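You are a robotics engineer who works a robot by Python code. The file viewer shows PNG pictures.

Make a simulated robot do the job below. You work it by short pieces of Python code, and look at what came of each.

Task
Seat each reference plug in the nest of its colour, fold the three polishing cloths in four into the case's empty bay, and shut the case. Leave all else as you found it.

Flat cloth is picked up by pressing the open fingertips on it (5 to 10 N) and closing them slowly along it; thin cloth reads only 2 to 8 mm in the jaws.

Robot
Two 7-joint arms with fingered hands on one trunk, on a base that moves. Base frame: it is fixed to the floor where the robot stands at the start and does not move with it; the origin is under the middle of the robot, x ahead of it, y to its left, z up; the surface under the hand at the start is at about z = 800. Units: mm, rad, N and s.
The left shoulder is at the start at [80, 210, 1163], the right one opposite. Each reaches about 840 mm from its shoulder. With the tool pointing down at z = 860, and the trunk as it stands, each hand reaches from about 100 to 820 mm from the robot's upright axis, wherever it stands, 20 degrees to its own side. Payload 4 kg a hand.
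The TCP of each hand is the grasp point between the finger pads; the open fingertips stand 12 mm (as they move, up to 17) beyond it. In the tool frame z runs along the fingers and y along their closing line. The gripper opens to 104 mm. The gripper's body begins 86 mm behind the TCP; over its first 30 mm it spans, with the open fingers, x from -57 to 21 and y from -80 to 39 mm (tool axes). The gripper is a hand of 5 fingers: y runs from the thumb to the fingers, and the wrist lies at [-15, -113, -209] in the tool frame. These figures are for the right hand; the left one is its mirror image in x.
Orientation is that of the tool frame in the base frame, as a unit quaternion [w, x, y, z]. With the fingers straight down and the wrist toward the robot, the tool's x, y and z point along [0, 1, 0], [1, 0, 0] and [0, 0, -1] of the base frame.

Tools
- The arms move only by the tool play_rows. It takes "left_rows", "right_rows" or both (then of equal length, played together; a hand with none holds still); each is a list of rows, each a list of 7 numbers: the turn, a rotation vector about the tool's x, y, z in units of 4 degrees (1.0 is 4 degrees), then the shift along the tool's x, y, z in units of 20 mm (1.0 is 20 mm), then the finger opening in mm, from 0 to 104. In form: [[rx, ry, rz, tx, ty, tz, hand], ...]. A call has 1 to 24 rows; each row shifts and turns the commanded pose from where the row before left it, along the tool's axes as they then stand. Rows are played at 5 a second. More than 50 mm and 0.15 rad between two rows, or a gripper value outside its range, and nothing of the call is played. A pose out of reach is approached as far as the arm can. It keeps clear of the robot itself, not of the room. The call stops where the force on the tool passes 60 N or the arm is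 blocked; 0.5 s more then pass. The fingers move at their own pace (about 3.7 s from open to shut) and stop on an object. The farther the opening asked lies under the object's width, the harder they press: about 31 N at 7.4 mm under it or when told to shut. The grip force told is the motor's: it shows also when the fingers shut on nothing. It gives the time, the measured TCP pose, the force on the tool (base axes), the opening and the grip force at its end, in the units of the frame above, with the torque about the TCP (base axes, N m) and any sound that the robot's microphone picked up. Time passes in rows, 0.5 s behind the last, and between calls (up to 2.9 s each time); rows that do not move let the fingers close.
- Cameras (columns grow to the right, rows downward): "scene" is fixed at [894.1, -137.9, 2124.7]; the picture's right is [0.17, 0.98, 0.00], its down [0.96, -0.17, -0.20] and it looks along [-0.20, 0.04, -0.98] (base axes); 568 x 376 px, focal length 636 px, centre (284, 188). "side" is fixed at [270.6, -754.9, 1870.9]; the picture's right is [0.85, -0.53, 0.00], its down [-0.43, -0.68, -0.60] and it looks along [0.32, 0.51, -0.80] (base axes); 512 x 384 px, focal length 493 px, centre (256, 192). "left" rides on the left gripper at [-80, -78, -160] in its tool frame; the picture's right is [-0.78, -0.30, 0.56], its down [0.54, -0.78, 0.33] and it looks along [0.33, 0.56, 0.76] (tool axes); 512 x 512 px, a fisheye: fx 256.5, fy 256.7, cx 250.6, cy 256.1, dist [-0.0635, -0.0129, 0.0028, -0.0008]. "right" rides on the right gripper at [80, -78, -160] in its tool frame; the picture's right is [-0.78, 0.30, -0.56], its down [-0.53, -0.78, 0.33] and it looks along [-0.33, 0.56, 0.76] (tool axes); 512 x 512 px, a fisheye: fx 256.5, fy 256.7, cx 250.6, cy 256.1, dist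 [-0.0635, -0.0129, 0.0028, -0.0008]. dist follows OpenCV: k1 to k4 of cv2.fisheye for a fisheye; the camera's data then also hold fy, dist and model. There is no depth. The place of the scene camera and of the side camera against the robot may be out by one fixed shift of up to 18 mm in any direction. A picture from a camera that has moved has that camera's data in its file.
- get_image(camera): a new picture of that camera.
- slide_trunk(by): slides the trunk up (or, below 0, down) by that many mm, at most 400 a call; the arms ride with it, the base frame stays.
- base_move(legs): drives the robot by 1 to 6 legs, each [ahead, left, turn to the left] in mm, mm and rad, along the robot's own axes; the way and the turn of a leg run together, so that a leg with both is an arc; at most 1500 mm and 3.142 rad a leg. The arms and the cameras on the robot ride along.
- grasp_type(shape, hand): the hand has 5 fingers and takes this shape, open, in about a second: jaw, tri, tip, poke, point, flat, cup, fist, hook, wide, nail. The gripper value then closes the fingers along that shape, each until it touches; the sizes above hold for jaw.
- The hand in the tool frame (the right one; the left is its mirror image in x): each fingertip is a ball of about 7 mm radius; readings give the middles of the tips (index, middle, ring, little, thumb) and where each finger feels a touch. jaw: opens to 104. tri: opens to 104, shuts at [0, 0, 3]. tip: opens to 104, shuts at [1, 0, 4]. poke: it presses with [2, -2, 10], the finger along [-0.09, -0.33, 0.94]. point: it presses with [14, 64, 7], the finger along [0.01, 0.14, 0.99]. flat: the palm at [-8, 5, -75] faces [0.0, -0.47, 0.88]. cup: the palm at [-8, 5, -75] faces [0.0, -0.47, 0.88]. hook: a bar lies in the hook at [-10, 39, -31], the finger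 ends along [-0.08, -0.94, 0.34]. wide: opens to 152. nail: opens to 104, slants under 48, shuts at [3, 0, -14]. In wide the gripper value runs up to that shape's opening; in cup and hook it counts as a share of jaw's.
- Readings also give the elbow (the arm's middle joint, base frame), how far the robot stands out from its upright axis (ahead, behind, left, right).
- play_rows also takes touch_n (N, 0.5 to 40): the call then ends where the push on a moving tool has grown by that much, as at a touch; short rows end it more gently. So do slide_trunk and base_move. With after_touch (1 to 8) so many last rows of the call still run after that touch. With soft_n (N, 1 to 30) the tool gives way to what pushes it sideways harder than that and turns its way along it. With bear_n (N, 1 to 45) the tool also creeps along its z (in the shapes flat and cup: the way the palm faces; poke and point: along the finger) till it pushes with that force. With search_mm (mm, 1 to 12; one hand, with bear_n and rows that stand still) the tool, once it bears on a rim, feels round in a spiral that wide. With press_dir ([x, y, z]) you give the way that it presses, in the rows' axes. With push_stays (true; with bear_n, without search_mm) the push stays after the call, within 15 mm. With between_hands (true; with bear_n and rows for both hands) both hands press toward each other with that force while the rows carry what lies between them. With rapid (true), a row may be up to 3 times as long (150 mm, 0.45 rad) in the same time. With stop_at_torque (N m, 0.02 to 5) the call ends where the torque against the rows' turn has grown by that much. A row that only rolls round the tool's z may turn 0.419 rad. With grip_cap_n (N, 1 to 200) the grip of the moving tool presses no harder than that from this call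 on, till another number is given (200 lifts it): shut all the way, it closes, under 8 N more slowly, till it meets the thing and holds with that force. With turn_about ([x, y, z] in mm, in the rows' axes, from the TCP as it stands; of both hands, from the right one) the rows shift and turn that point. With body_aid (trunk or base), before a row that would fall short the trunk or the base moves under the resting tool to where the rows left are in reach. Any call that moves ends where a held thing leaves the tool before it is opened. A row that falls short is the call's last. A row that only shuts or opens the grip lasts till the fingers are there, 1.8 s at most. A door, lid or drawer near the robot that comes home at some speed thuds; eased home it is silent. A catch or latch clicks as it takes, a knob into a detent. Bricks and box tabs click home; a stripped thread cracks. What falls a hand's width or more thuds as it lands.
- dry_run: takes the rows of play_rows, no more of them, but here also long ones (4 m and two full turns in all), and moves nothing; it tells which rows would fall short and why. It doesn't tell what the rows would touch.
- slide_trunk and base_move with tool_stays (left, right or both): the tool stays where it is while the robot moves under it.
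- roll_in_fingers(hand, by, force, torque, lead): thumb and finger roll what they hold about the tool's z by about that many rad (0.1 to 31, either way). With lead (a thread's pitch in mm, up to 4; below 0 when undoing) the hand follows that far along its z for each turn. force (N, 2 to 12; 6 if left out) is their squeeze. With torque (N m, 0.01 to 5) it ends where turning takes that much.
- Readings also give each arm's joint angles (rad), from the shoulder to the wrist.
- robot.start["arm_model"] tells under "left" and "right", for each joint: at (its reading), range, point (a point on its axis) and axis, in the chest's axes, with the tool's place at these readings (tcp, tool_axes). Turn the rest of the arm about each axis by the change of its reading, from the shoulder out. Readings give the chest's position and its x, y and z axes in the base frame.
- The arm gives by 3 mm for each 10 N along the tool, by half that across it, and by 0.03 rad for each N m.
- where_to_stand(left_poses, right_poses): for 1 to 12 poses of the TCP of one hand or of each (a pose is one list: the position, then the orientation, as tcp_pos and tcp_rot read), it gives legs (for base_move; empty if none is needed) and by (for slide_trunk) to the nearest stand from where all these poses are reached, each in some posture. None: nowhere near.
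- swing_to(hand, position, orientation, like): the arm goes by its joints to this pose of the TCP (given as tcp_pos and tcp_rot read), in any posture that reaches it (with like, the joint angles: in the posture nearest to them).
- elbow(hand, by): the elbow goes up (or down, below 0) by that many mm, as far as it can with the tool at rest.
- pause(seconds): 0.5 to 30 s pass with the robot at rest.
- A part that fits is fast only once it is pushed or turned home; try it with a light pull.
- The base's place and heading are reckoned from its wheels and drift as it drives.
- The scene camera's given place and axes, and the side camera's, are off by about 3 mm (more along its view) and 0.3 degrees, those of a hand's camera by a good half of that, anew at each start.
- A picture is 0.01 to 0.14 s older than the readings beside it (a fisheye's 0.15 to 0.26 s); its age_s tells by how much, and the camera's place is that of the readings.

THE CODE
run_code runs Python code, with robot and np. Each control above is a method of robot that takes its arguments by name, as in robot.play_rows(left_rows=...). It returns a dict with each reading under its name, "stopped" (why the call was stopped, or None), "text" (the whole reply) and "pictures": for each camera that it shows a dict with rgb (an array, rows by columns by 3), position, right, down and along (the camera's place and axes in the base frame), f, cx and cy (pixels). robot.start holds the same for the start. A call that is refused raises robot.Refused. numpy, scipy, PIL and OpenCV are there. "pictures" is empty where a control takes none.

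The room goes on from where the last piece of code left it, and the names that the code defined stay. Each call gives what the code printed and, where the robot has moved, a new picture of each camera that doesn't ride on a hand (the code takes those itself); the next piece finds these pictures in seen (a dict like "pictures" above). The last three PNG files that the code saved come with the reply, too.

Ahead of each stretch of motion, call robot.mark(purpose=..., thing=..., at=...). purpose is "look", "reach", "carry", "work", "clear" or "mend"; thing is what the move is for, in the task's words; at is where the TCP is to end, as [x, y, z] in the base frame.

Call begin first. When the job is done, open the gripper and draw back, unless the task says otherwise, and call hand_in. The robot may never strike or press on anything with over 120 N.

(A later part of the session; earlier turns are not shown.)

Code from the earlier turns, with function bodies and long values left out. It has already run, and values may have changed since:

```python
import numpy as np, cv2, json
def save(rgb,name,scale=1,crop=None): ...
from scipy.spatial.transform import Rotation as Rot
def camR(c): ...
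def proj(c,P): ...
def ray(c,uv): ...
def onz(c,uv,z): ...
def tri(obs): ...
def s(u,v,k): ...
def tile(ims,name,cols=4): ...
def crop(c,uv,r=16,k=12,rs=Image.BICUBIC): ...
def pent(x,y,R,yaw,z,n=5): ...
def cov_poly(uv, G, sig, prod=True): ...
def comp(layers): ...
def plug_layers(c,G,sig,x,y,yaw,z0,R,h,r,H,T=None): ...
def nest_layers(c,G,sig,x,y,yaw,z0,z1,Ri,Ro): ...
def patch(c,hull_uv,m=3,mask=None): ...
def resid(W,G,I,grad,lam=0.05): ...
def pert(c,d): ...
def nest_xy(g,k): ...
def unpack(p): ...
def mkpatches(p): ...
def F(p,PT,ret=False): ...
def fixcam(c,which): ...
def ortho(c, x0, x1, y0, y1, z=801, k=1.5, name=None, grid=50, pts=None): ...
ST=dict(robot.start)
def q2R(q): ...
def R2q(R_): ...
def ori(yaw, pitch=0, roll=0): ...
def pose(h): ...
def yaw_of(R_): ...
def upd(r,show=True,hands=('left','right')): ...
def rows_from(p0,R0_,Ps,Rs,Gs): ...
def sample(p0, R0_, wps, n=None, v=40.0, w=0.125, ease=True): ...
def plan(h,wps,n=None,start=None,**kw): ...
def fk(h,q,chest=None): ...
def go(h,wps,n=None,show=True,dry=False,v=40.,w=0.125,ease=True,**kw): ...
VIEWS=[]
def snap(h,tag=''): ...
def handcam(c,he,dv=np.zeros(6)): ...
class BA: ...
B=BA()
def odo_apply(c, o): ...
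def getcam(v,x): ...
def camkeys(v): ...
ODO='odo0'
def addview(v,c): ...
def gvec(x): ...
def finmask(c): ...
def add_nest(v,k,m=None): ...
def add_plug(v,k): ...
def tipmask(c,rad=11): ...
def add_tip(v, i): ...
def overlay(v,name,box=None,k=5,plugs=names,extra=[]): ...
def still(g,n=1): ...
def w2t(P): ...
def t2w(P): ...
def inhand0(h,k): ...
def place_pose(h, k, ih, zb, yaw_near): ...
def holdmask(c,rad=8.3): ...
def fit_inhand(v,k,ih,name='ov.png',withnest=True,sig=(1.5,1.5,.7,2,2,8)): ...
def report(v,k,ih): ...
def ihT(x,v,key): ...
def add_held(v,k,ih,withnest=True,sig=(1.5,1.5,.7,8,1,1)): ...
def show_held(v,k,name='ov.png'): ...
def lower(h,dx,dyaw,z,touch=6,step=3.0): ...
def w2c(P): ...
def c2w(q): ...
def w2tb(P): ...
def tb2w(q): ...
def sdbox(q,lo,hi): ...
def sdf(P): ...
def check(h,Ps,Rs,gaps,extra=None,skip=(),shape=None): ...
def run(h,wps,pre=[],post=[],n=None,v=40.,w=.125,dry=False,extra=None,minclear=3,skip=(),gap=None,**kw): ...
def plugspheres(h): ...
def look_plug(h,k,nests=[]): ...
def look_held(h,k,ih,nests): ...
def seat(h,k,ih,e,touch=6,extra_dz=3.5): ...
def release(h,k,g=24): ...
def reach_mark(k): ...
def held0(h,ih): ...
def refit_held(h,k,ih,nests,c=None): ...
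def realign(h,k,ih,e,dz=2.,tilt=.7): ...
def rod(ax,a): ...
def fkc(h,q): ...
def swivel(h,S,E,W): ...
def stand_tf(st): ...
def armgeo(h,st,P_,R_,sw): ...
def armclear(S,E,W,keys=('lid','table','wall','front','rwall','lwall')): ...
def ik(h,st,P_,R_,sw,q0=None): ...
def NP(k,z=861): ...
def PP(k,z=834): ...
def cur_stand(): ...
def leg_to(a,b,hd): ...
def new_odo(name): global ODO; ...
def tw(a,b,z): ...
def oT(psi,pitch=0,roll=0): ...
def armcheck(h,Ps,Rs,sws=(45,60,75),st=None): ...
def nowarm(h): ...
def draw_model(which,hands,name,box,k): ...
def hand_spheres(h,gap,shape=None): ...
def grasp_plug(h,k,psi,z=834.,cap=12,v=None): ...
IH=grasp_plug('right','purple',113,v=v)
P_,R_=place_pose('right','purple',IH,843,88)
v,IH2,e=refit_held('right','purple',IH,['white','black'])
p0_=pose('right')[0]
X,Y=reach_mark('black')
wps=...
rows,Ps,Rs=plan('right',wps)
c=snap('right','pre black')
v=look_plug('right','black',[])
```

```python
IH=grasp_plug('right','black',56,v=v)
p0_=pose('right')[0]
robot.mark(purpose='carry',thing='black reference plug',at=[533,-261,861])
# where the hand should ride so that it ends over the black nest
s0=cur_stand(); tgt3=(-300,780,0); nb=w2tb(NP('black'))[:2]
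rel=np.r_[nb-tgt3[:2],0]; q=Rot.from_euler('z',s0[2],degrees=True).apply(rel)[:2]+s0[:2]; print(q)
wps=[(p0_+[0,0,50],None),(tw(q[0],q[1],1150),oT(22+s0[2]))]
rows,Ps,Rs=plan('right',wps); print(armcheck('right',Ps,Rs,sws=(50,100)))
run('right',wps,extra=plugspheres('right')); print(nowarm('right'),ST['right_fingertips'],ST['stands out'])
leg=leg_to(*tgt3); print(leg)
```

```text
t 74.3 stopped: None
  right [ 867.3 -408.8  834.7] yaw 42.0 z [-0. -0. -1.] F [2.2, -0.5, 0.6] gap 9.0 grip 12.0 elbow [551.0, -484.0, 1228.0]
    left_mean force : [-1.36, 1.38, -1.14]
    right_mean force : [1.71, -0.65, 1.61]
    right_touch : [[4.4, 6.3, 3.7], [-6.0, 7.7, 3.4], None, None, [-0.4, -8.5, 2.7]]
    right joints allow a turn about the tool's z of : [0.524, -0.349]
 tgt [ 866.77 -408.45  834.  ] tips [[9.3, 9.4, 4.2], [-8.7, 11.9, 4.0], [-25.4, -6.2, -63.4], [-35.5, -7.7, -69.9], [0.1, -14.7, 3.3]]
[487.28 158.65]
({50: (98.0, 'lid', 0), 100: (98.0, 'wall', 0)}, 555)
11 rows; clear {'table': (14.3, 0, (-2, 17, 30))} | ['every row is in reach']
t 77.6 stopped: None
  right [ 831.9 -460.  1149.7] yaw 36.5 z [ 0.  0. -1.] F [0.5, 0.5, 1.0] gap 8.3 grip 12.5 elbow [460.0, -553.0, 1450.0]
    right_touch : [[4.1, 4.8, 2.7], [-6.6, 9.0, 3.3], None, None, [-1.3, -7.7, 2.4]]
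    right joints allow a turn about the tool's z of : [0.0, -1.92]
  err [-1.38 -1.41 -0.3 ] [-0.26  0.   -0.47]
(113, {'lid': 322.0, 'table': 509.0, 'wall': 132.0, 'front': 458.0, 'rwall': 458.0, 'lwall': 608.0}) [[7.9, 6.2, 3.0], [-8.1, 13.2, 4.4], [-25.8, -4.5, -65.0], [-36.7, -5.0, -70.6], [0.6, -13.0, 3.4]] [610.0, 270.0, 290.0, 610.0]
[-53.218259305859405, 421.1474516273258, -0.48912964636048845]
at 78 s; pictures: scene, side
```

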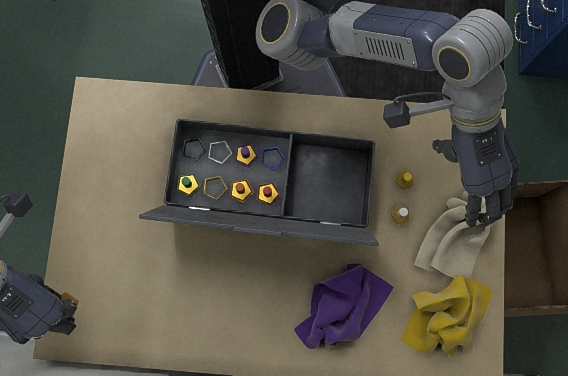

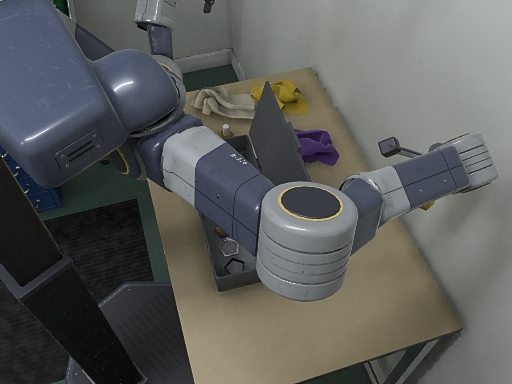

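```python
r=upd(robot.base_move(legs=[leg])); print({k:ST[k] for k in('robot x, y, heading','stands out','chest position')},cur_stand())
c=snap('right','stand3'); save(c['rgb'],'R.png',2); c2=snap('left','stand3'); save(c2['rgb'],'L.png',2)
```

```text
t 81.0 stopped: None
  left [ 754.8  306.9 1236.4] yaw -13.6 z [ 0.  0. -1.] F [0.3, 1.0, -0.1] gap 103.7 grip 0.0 elbow [437.0, 272.0, 1243.0]
  right [ 535.8 -254.1 1148.5] yaw 8.8 z [ 0.  0. -1.] F [-0.3, 0.3, 0.1] gap 8.6 grip 12.2 elbow [155.0, -165.0, 1424.0]
    right_touch : [[2.7, 4.8, 4.1], [-7.5, 8.9, 4.1], None, None, [-0.7, -7.0, 3.5]]
{'robot x, y, heading': [217.6, 342.6, -0.243], 'stands out': [610.0, 270.0, 300.0, 620.0], 'chest position': [217.1, 337.3, 1376.1]} (np.float64(-303.79634855240704), np.float64(787.2588718572725), np.float64(0.06472396879829911), 212.0999999999999)
at 81 s; pictures: scene, side, R.png, L.png
```

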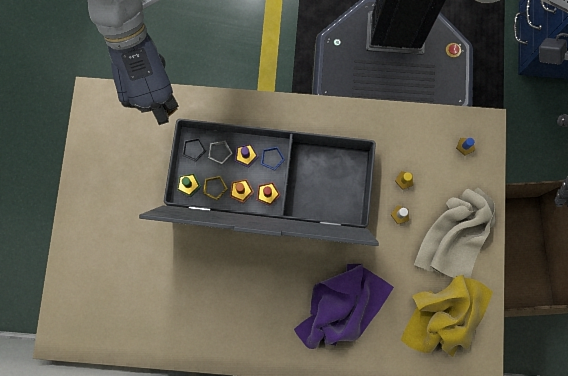

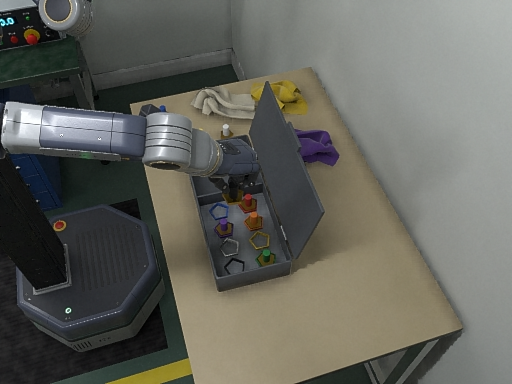

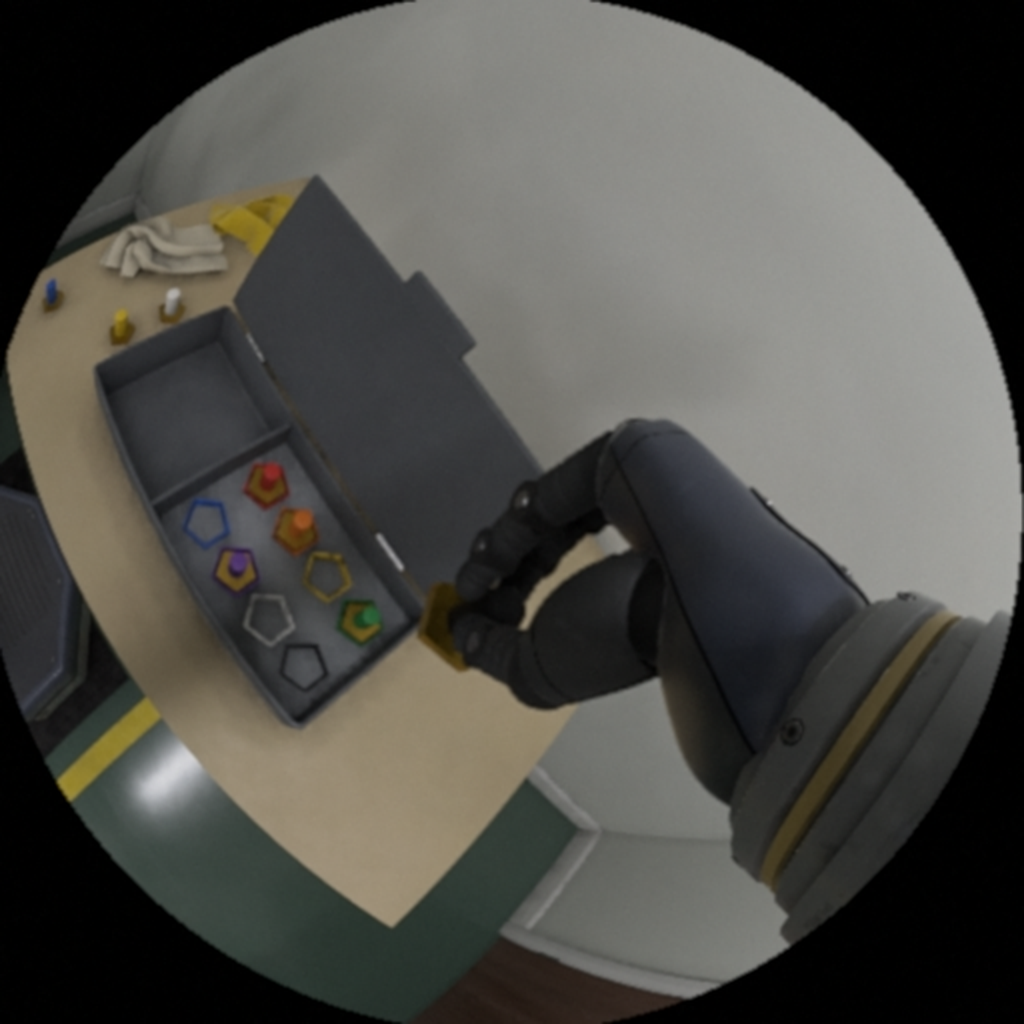

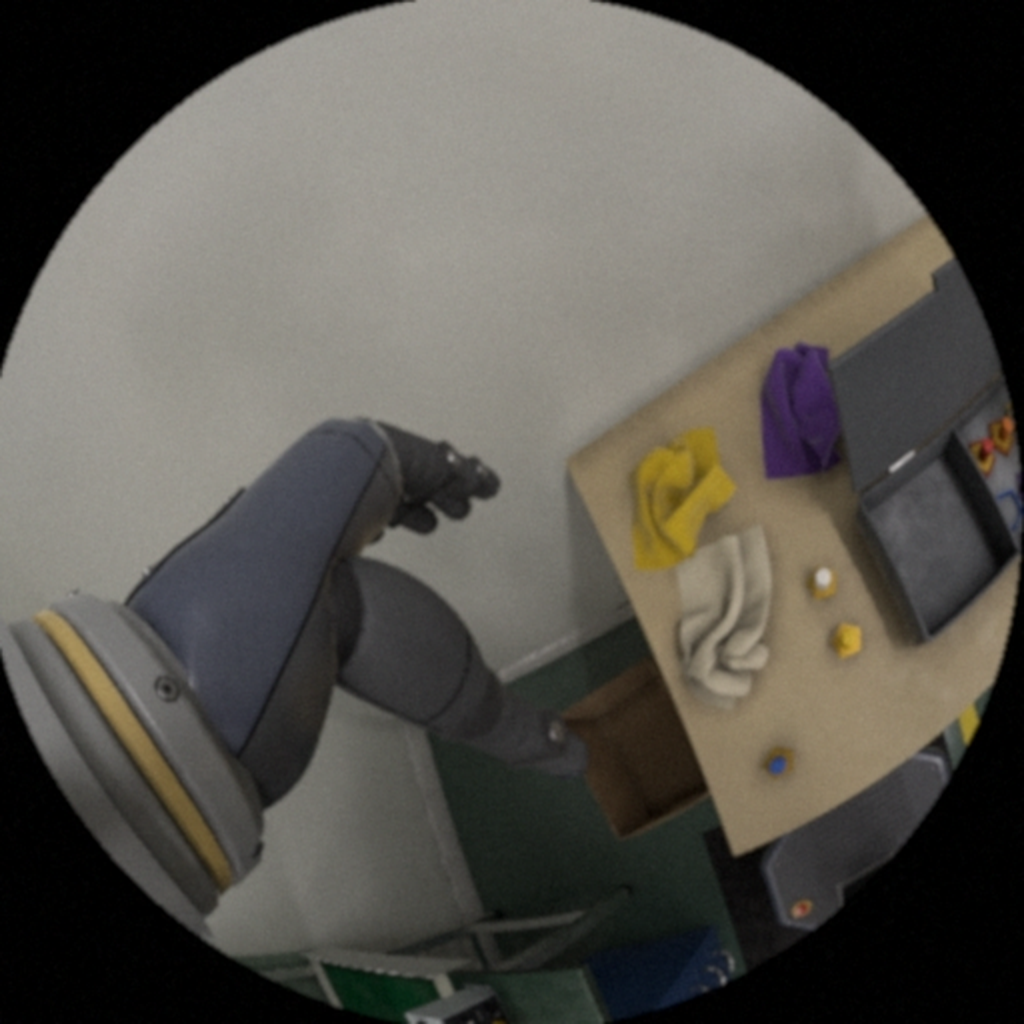

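```python
new_odo('odo2')
addview('R30',VIEWS[-2]); addview('L30',VIEWS[-1])
for k in['blue','white','yellow','black']: add_nest('R30',k)
for k in['white','yellow','blue']: add_plug('L30',k)
B.solve(free=[ODO],it=8); B.solve(free=[ODO],it=5); B.solve(it=5)
for k in[ODO,'dv_R30','dv_L30','he_left','he_right','g']: print(k,B.x[k],B.sd[k])
overlay('R30','ov.png',(20,120,260,380),k=4,plugs=['white','yellow','blue'])
assert np.abs(B.x['dv_R30'][:3]).max()<1.5
upd(robot.slide_trunk(by=-210))
P_,R_=place_pose('right','black',IH,843,8); print(P_,yaw_of(R_))
run('right',[(P_+[0,0,35],R_),(P_,R_)],v=20,extra=plugspheres('right'))
c=snap('right','hover black'); save(c['rgb'],'R.png',2)
v,IH2,e=refit_held('right','black',IH,['white','yellow','blue'])
```

```text
odo2 [  1.32 -11.23  -0.42] [0.74 0.72 0.14]
dv_R30 [ 0.09 -0.05  0.12 -0.01 -0.02 -0.  ] [0.48 0.47 0.48 0.06 0.07 0.07]
dv_L30 [-0.08  0.03 -0.02 -0.    0.02 -0.01] [0.48 0.47 0.49 0.06 0.07 0.07]
he_left [0.55 1.24 2.36 0.04 0.12 0.12] [0.93 0.91 0.86 0.11 0.1  0.09]
he_right [-2.16  1.38 -2.24  0.09  0.05  0.27] [0.39 0.42 0.63 0.07 0.06 0.06]
g [ 592.36 -193.56   73.17   54.86   75.91] [0.39 0.36 0.07 0.07 0.12]
t 84.2 stopped: None
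  left [ 754.4  310.  1027.5] yaw -13.6 z [ 0.  0. -1.] F [-0.4, 2.1, -0.6] gap 103.7 grip 0.1 elbow [438.0, 273.0, 1034.0]
  right [ 535.2 -251.5  940. ] yaw 8.8 z [ 0.  0. -1.] F [0.8, 0.2, 0.9] gap 9.0 grip 11.8 elbow [155.0, -164.0, 1215.0]
    right_touch : [[2.3, 3.6, 4.2], [-9.3, 9.7, 3.0], None, None, [-1.9, -8.4, 2.8]]
[ 531.57 -248.05  877.2 ] 7.946839321219609
6 rows; clear {'front': (19.2, 5, (0, -25, -12)), 'rwall': (11.0, 3, (-13, -10, 30))} | ['every row is in reach']
t 86.3 stopped: None
  right [ 530.1 -249.   876.8] yaw 7.9 z [-0.01 -0.   -1.  ] F [1.2, 0.5, 0.9] gap 7.9 grip 11.7 elbow [157.0, -167.9, 1183.0]
    right_touch : [[2.6, 4.0, 3.5], [-7.3, 9.4, 4.2], None, None, [-2.3, -8.9, 3.1]]
    right joints allow a turn about the tool's z of : [0.349, -2.094]
  err [-1.47 -0.95 -0.4 ] [0.07 0.01 0.08]
[(np.float64(20.1), np.float64(95.3)), (np.float64(20.1), np.float64(95.6)), (np.float64(21.0), np.float64(96.6)), (np.float64(21.1), np.float64(96.2)), (np.float64(21.1), np.float64(96.3)), (np.float64(26.5), np.float64(155.0))]
R25 ih [-4.45  1.59 34.27 95.57  1.59  0.94] dv [-0.26 -0.64 -0.47 -0.08  0.06 -0.02]
plug bottom - nest [-0.43 -3.64 13.97] dyaw 0.7 axis [ 0.04 -0.01  1.  ]
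at 86 s; pictures: scene, side, R.png, ov.png
```

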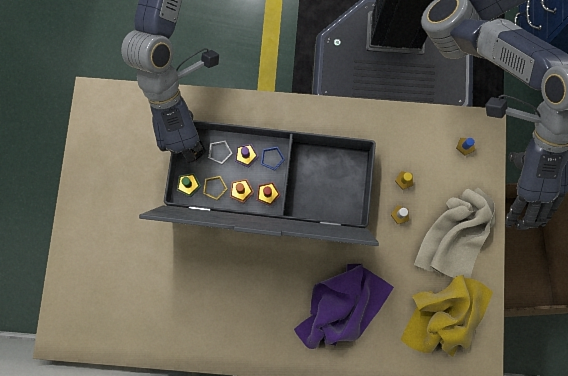

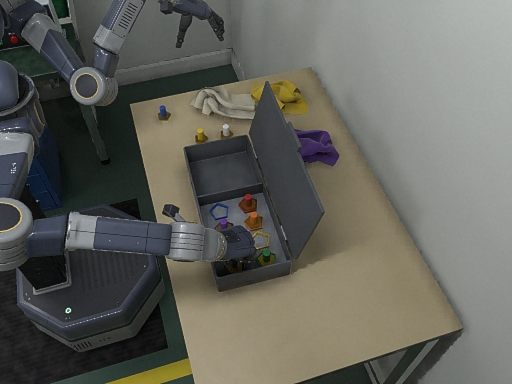

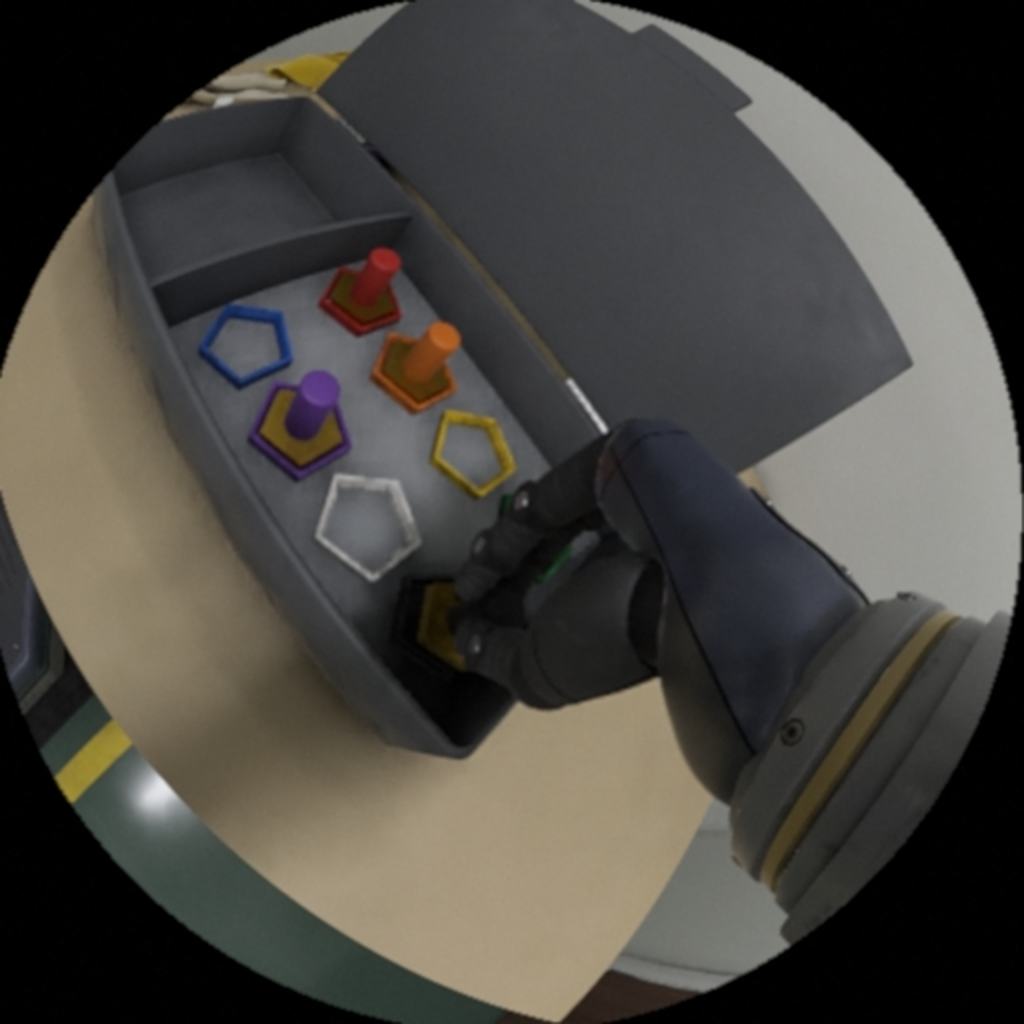

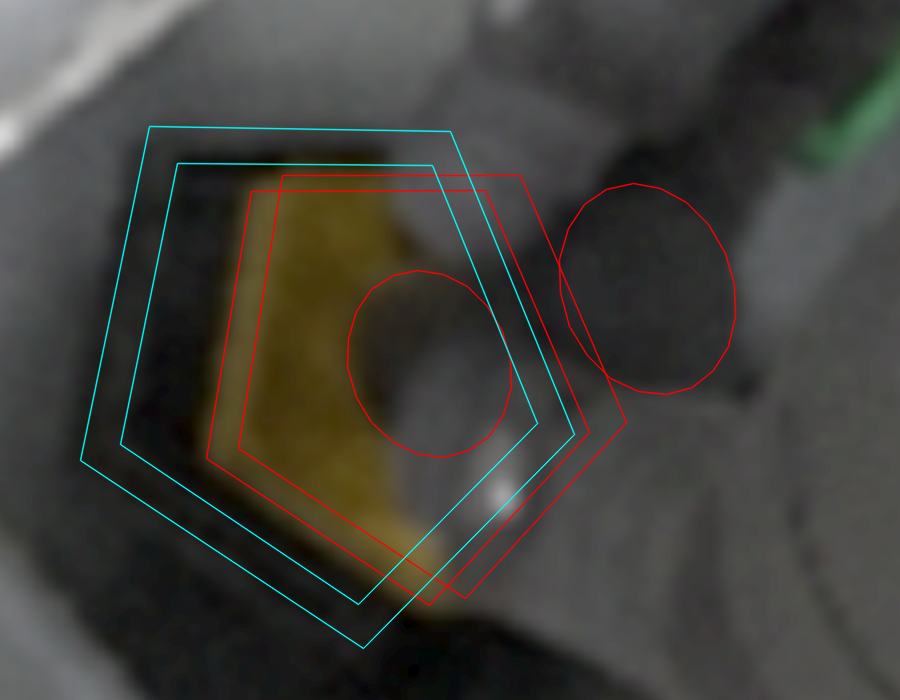

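```python
seat('right','black',IH2,e)
```

```text
clear {'front': (7.8, 5, (0, -39, -30)), 'rwall': (11.8, 5, (-27, 20, -23))} open {'front': (3.9, 0, (0, -32, -12)), 'rwall': (12.7, 0, (0, -32, -12))}
t 88.0 stopped: None
  right [ 531.1 -245.4  860.8] yaw 7.3 z [-0.  0. -1.] F [-0.2, 0.6, 4.2] gap 10.1 grip 12.0 elbow [158.0, -169.0, 1173.0]
    right_touch : [[2.9, 3.7, 3.3], [-7.0, 8.9, 3.9], None, None, [-1.4, -7.3, 1.9]]
    right joints allow a turn about the tool's z of : [0.349, -2.094]
expected seat z 862.2, got 860.8 xy err [ 0.55 -0.07]
at 88 s; pictures: scene, side, seat.png
```

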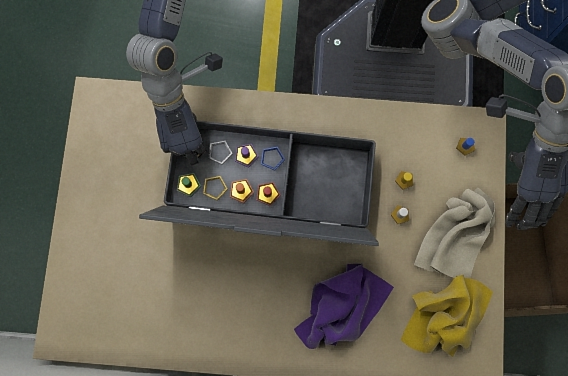

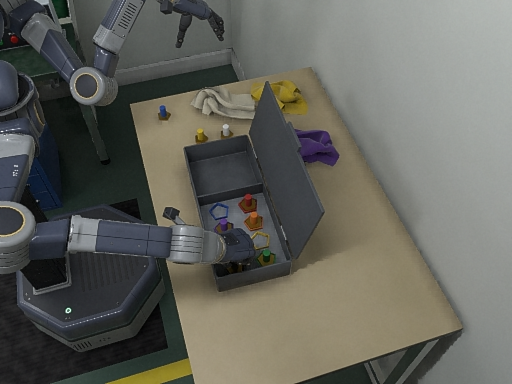

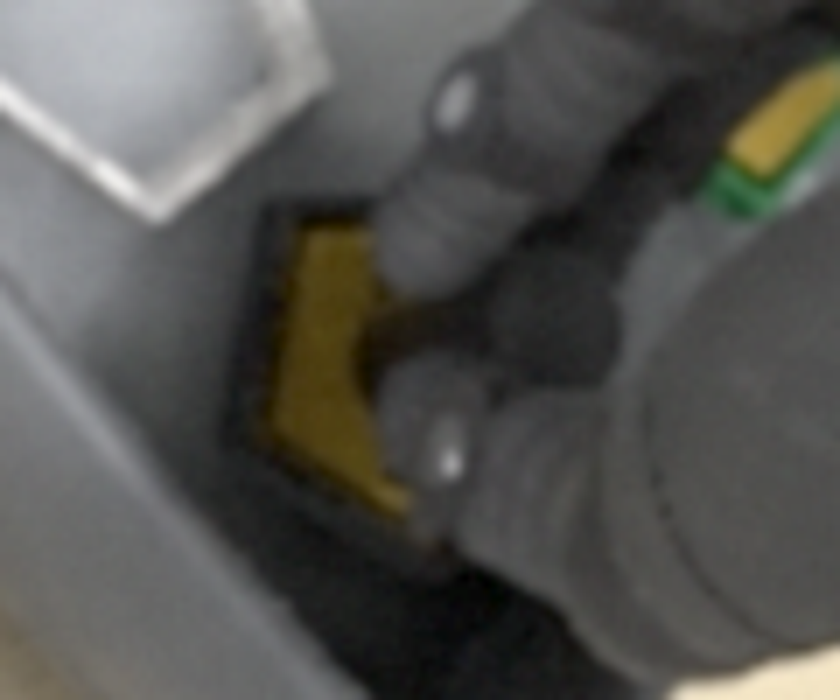

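```python
release('right','black')
p0_=pose('right')[0]
run('right',[(p0_+[0,0,30],None,24),(p0_+[10,25,52],oT(25),40)],minclear=1)
st=cur_stand(); Pl=tb2w([220,1030,990]); Rl=ori(-45-14.5)
q,er=ik('left',st,Pl,Rl,75,np.array([.8,.9,-1.25,1.2,.9,-1.1,0])); print(q,er)
q_now=np.array(ST['left_joint angles'])
for t in np.linspace(0,1,9):
    a,b,pt=fk('left',q_now+(q-q_now)*t); print(w2tb(t2w(a)).round(),'elbow',w2tb(t2w(pt[3])).round(),'wrist',w2tb(t2w(pt[5])).round(),b.apply([0,0,1]))
```

```text
t 90.5 stopped: None
  right [ 530.8 -245.2  861.2] yaw 7.3 z [-0.  0. -1.] F [-0.2, 0.1, 0.3] gap 25.2 grip 0.0 elbow [158.0, -169.0, 1174.0]
    left_mean force : [-1.36, 2.21, -0.67]
    right_mean force : [0.19, -0.1, 0.4]
    right joints allow a turn about the tool's z of : [0.349, -2.094]
4 rows; clear {'front': (11.6, 0, (0, -31, -12)), 'rwall': (17.9, 0, (0, -31, -12))} | ['every row is in reach']
t 91.8 stopped: None
  right [ 540.5 -220.2  911.4] yaw 10.9 z [ 0. -0. -1.] F [0.4, 0.1, 0.8] gap 40.0 grip 0.0 elbow [156.0, -166.0, 1203.0]
    right joints allow a turn about the tool's z of : [0.175, -2.269]
  err [-0.3  0.  -1.8] [-0.07 -0.09  0.04]
[ 1.11  1.45 -1.32  1.58  1.67 -1.21 -0.35] 0.009546119063588777
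[ 232.  877. 1026.] elbow [ -64.  763. 1033.] wrist [ 118.  890. 1235.] [ 0.  0. -1.]
[ 293.  895. 1135.] elbow [  -9.  810. 1039.] wrist [ 114.  922. 1290.] [ 0.34 -0.11 -0.93]
[ 316.  903. 1230.] elbow [  34.  871. 1047.] wrist [ 104.  941. 1331.] [ 0.59 -0.15 -0.79]
[ 319.  896. 1286.] elbow [  59.  943. 1056.] wrist [  97.  950. 1354.] [ 0.73 -0.16 -0.67]
[ 317.  883. 1289.] elbow [  64. 1019. 1066.] wrist [ 100.  955. 1358.] [ 0.77 -0.15 -0.63]
[ 316.  885. 1242.] elbow [  49. 1095. 1079.] wrist [ 115.  967. 1342.] [ 0.72 -0.12 -0.69]
[ 307.  914. 1162.] elbow [  13. 1164. 1092.] wrist [ 137.  995. 1308.] [ 0.58 -0.05 -0.81]
[ 276.  967. 1071.] elbow [ -39. 1221. 1107.] wrist [ 153. 1046. 1259.] [ 0.33  0.01 -0.94]
[ 219. 1028.  990.] elbow [-104. 1261. 1123.] wrist [ 149. 1119. 1199.] [-0.  0. -1.]
at 92 s; pictures: scene, side
```

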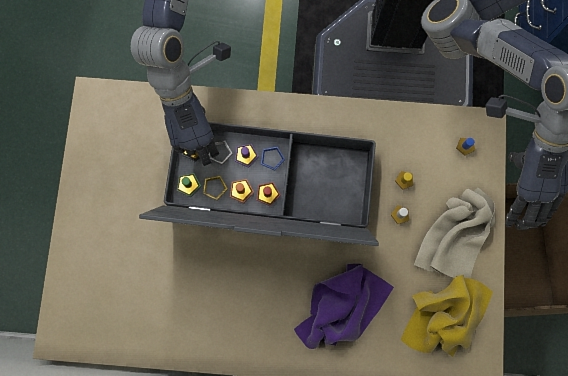

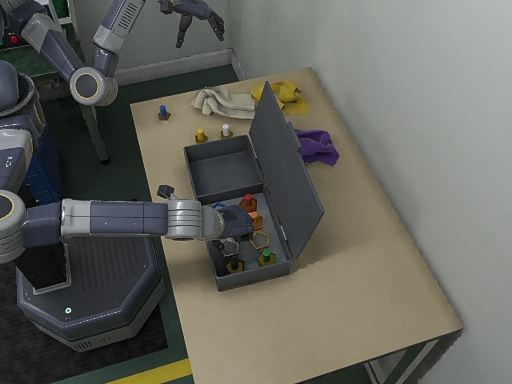

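```python
Pl=tw(220,1020,990); Rl=oT(-45)
robot.mark(purpose='reach',thing='white polishing cloth',at=[float(x) for x in Pl])
try:
    r=upd(robot.swing_to(hand='left',position=[float(x) for x in Pl],orientation=[float(x) for x in R2q(Rl)],like=[float(x) for x in q]))
    print(ST['left_joint angles'],nowarm('left'),ST['stands out'])
except robot.Refused as ex: print('refused',ex)
```

```text
t 96.6 stopped: None
  left [777.8 451.4 990.1] yaw -59.3 z [-0.    0.01 -1.  ] F [0.2, 1.1, 0.0] gap 103.7 grip 0.0 elbow [525.0, 765.0, 1134.0]
  right [ 540.9 -219.6  911.5] yaw 10.9 z [ 0. -0. -1.] F [-0.7, 0.6, 1.4] gap 40.0 grip 0.0 elbow [156.0, -166.0, 1203.0]
[1.094, 1.494, -1.361, 1.592, 1.696, -1.169, -0.335] (78, {'lid': 479.0, 'table': 369.0, 'wall': 406.0, 'front': 507.0, 'rwall': 803.0, 'lwall': 507.0}) [600.0, 270.0, 550.0, 580.0]
at 97 s; pictures: scene, side
```

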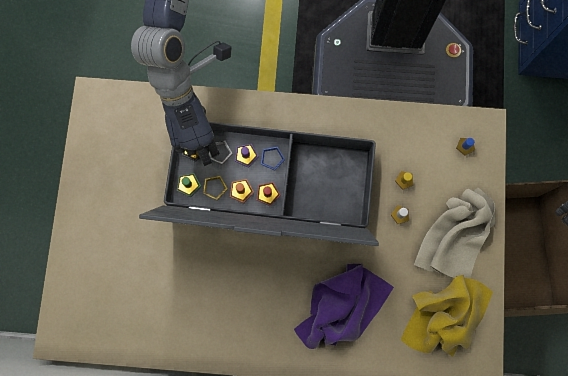

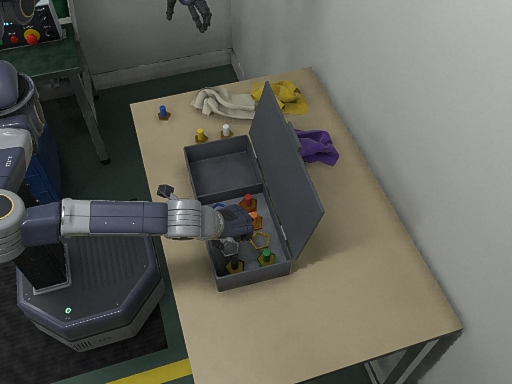

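```python
X,Y=reach_mark('yellow')
wps=[(tw(170,520,918),oT(38),40),(tw(175,690,900),oT(52),40),(np.array([X,Y,868])+oT(54).apply([1,0,0]),oT(54),40)]
run('right',wps); print(nowarm('right'))
c=snap('right','pre yellow'); save(c['rgb'],'R.png',2.5)
v=look_plug('right','yellow',[])
c=snap('left','wait'); save(c['rgb'],'L.png',2.5)
```

```text
13 rows; clear {'lwall': (25.1, 9, (0, -27, 3))} | ['every row is in reach']
t 100.3 stopped: None
  right [667.4 175.5 866.9] yaw 39.9 z [ 0. -0. -1.] F [0.8, 0.0, 1.2] gap 40.0 grip 0.1 elbow [416.0, -126.0, 1191.0]
    right joints allow a turn about the tool's z of : [0.0, 0.0]
  err [ 1.18 -0.81 -1.1 ] [-0.05 -0.1  -0.03]
(108, {'lid': 172.0, 'table': 227.0, 'wall': 432.0, 'front': 157.0, 'rwall': 297.0, 'lwall': 158.0})
R27 plug yellow [670.25 163.82  46.71] was [670.12 163.72  47.03] dv [-0.19 -0.16  0.12  0.    0.01 -0.01] ps [800.87  20.66   5.99   8.24  38.2 ]
at 100 s; pictures: scene, side, R.png, L.png
```

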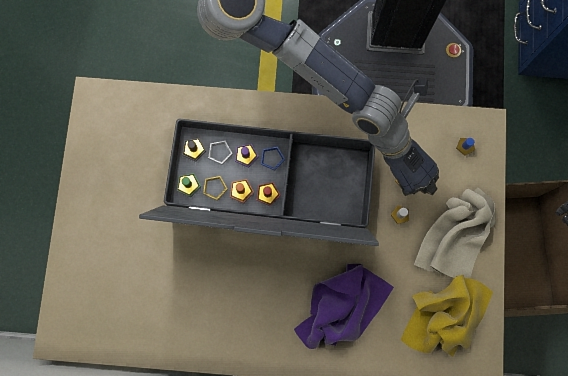

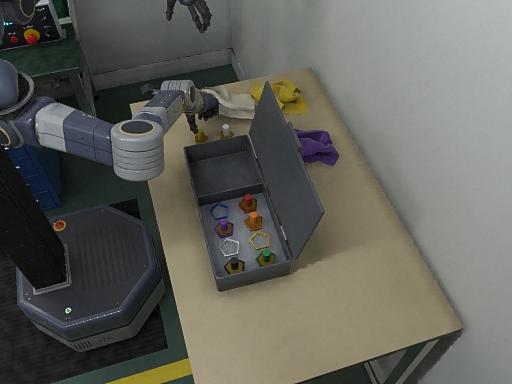

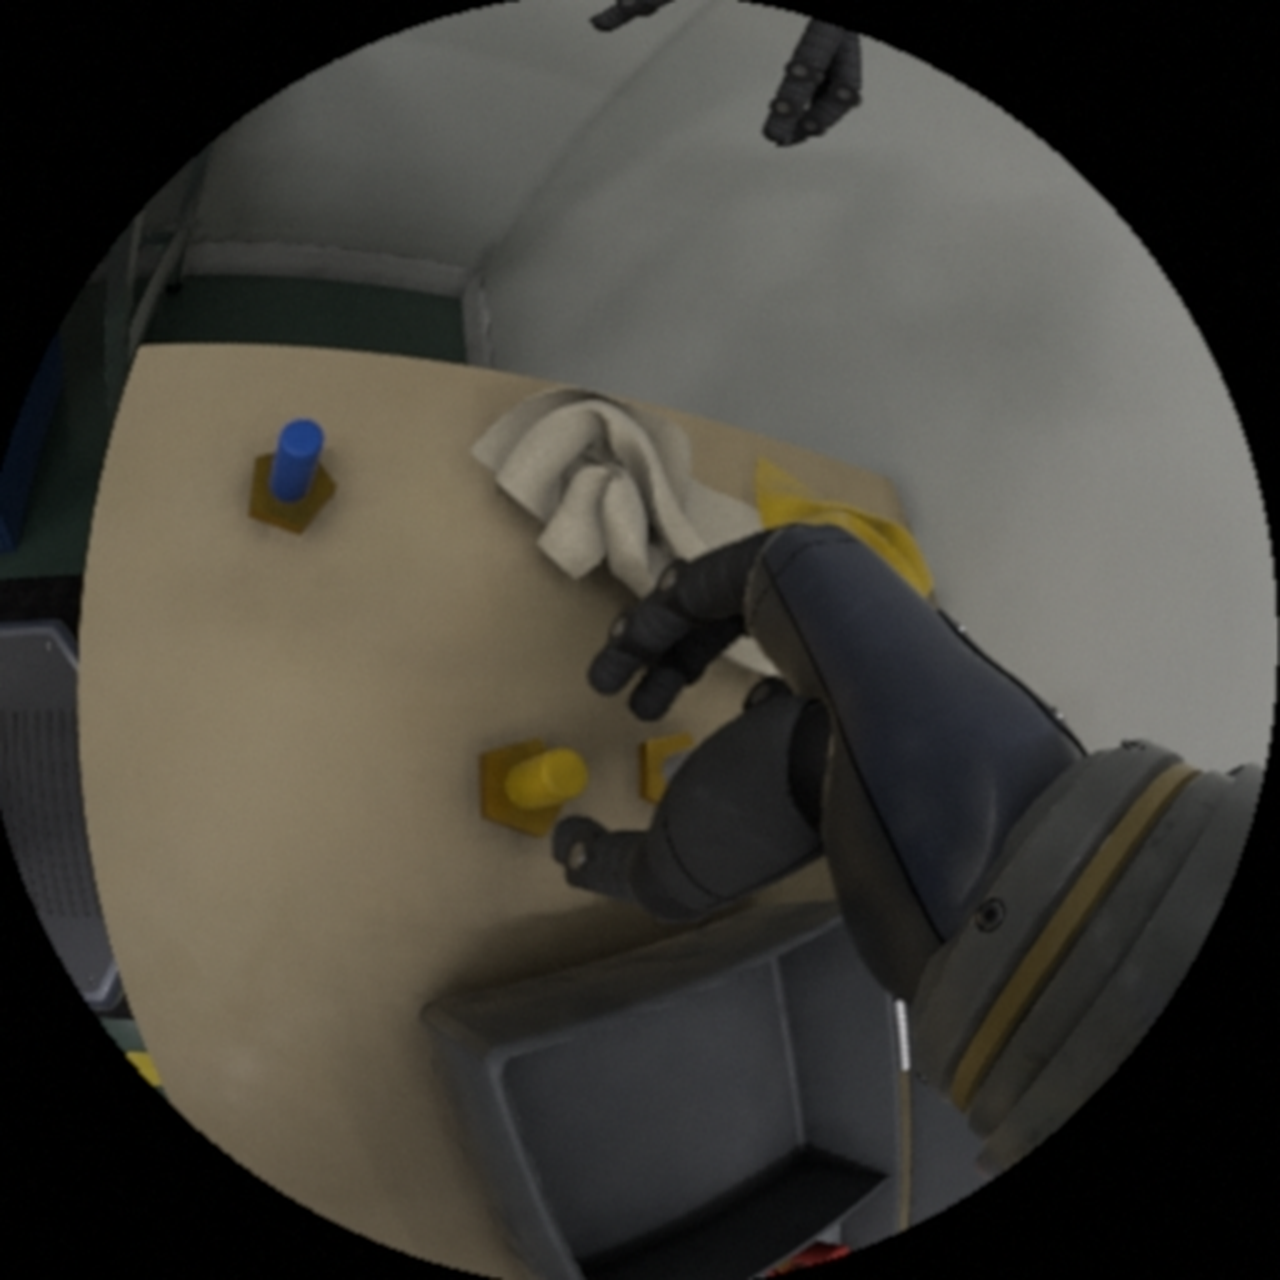

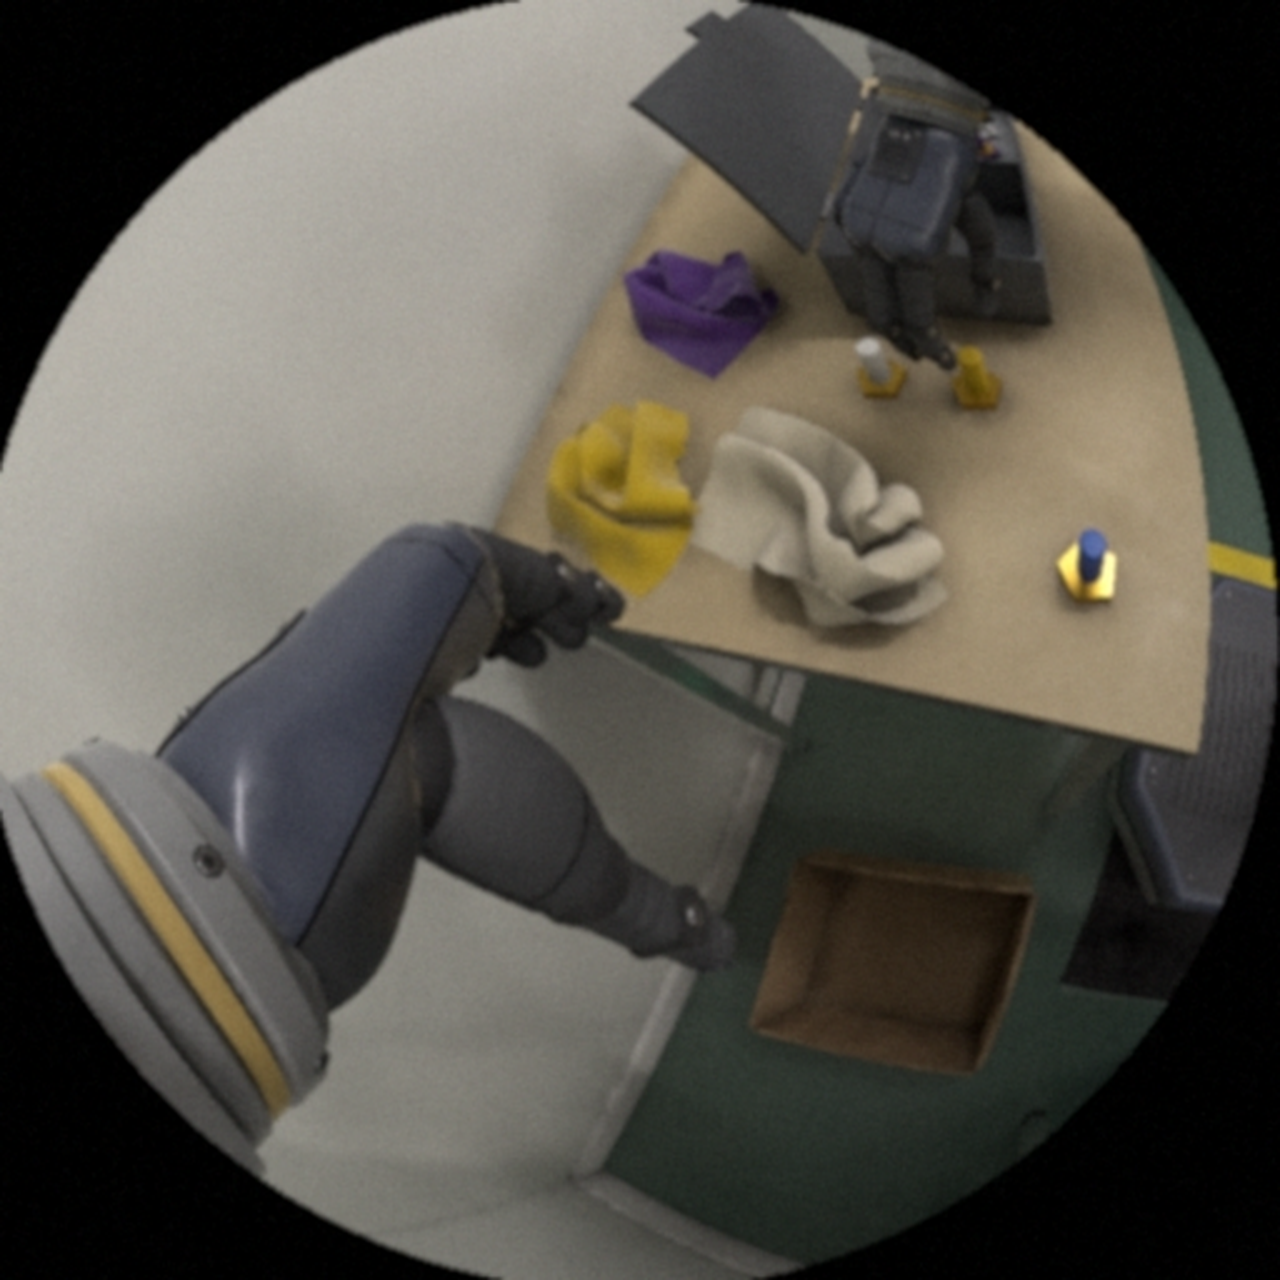

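```python
print(ST['right_joint angles'])
X,Y,a=B.x['p_yellow']; R_=oT(54); tg=w2t([X,Y,834.])
IHp=(np.array([-2.6,.2,33.5]),R_.inv()*Rot.from_euler('z',a-B.x[ODO][2],degrees=True))
P_,R2=place_pose('right','yellow',IHp,843,-6); print(P_,yaw_of(R2))
wps=[(tg,R_),(tg+[0,0,45],None),(tw(180,670,922),oT(48)),(tw(215,390,925),R2),(P_+[0,0,22],R2),(P_,R2)]
run('right',wps,dry=True,extra=plugspheres('right'))
st=cur_stand()
for sw in(108,90,75,60): print(sw,ik('right',st,t2w(tg),R_,sw,np.array([.5,1.2,-1.6,1.4,1,-.7,0])))
```

```text
[0.654, 1.644, -1.962, 1.738, 1.422, -0.536, 0.239]
[ 620.56 -216.11  876.5 ] -5.686237670846327
16 rows; clear {'front': (29.2, 1, (0, -53, -30)), 'back': (9.2, 15, (-9, 27, 4)), 'lwall': (18.1, 4, (-13, -10, 30)), 'div': (24.8, 9, (-13, 12, 30)), 'lid': (1.9, 15, (-9, 52, -30)), 'table': (11.1, 1, (13, 1, 30))} | ['every row is in reach']
108 (array([ 0.63,  1.58, -2.02,  1.7 ,  1.35, -0.48,  0.25]), np.float64(0.0035080818649305457))
90 (array([ 0.71,  1.36, -1.82,  1.7 ,  1.24, -0.71,  0.14]), np.float64(0.02014409656372891))
75 (array([ 0.75,  1.16, -1.66,  1.7 ,  1.13, -0.89,  0.03]), np.float64(0.03305353379217309))
60 (array([ 0.75,  0.97, -1.49,  1.7 ,  1.02, -1.07, -0.08]), np.float64(0.04257273599668565))
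at 100 s; pictures: scene, side
```

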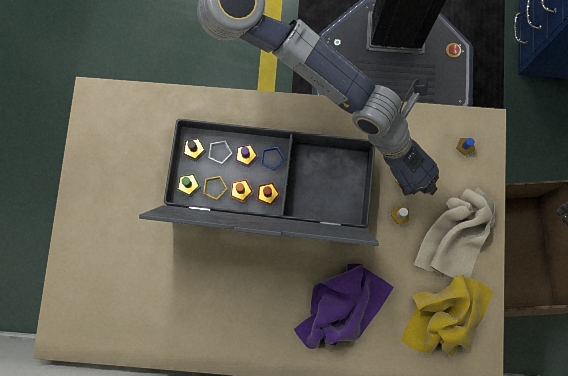

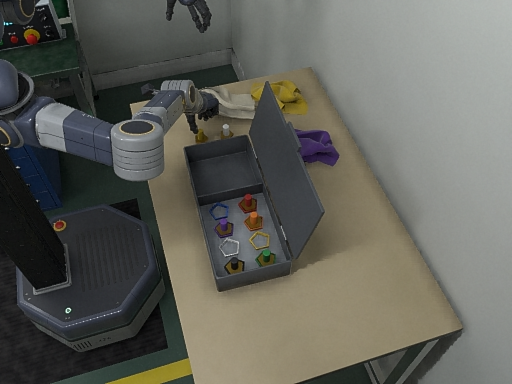

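```python
IH=grasp_plug('right','yellow',54,v=v)
P_,R2=place_pose('right','yellow',IH,843,-6); p0_=pose('right')[0]
robot.mark(purpose='carry',thing='yellow reference plug',at=[float(P_[0]),float(P_[1]),861])
wps=[(p0_+[0,0,48],None),(tw(180,675,925),oT(48)),(tw(215,390,927),R2),(P_+[0,0,22],R2),(P_,R2)]
run('right',wps,extra=plugspheres('right')); print(nowarm('right'),ST['right_fingertips'])
c=snap('right','hover yellow'); save(c['rgb'],'R.png',2)
v,IH2,e=refit_held('right','yellow',IH,['white','blue'])
```

```text
t 103.8 stopped: None
  right [666.5 177.1 834.6] yaw 39.9 z [ 0.  0. -1.] F [0.2, -0.4, 0.7] gap 8.6 grip 8.6 elbow [422.0, -122.0, 1172.0]
    left_mean force : [0.52, 1.76, -0.41]
    right_mean force : [0.16, -0.28, 1.29]
    right_touch : [[5.7, 4.3, 4.2], [-5.6, 7.2, 2.8], None, None, [0.3, -10.4, 3.5]]
    right joints allow a turn about the tool's z of : [0.0, 0.0]
 tgt [666.89 177.29 834.  ] tips [[10.2, 7.1, 4.0], [-8.9, 11.0, 2.9], [-25.0, -7.3, -62.4], [-36.8, -9.0, -66.8], [-0.3, -15.0, 2.7]]
15 rows; clear {'back': (18.3, 14, (-9, 23, -10)), 'lwall': (21.7, 4, (13, 1, 30)), 'div': (26.8, 8, (-13, 12, 30)), 'lid': (15.3, 14, (-9, 38, -30)), 'table': (15.2, 0, (13, 1, 30))} | ['every row is in reach']
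t 107.2 stopped: None
  right [ 618.7 -216.4  877. ] yaw -5.7 z [-0.  0. -1.] F [1.3, -0.3, -0.5] gap 7.9 grip 12.0 elbow [214.0, -180.0, 1155.0]
    right_touch : [[4.9, 4.2, 4.2], [-6.7, 7.6, 3.6], None, None, [0.8, -8.4, 2.6]]
    right joints allow a turn about the tool's z of : [0.175, -1.571]
  err [-1.86 -0.29 -0.1 ] [ 0.16 -0.01  0.07]
(99, {'lid': 169.0, 'table': 237.0, 'wall': 439.0, 'front': 168.0, 'rwall': 173.0, 'lwall': 358.0}) [[8.5, 6.7, 4.6], [-8.8, 10.7, 4.0], [-25.4, -4.1, -65.9], [-37.0, -5.8, -71.2], [0.1, -13.4, 2.8]]
[(np.float64(33.8), np.float64(83.9)), (np.float64(33.6), np.float64(84.2)), (np.float64(33.6), np.float64(84.2)), (np.float64(33.6), np.float64(84.1)), (np.float64(34.6), np.float64(86.6)), (np.float64(41.6), np.float64(125.5))]
R29 ih [-2.35 -0.99 34.19 84.18  3.15 -2.13] dv [-0.48 -0.24  0.31  0.01  0.02  0.02]
plug bottom - nest [-3.66 -0.09 14.94] dyaw -1.4 axis [0.06 0.03 1.  ]
at 107 s; pictures: scene, side, R.png, ov.png
```

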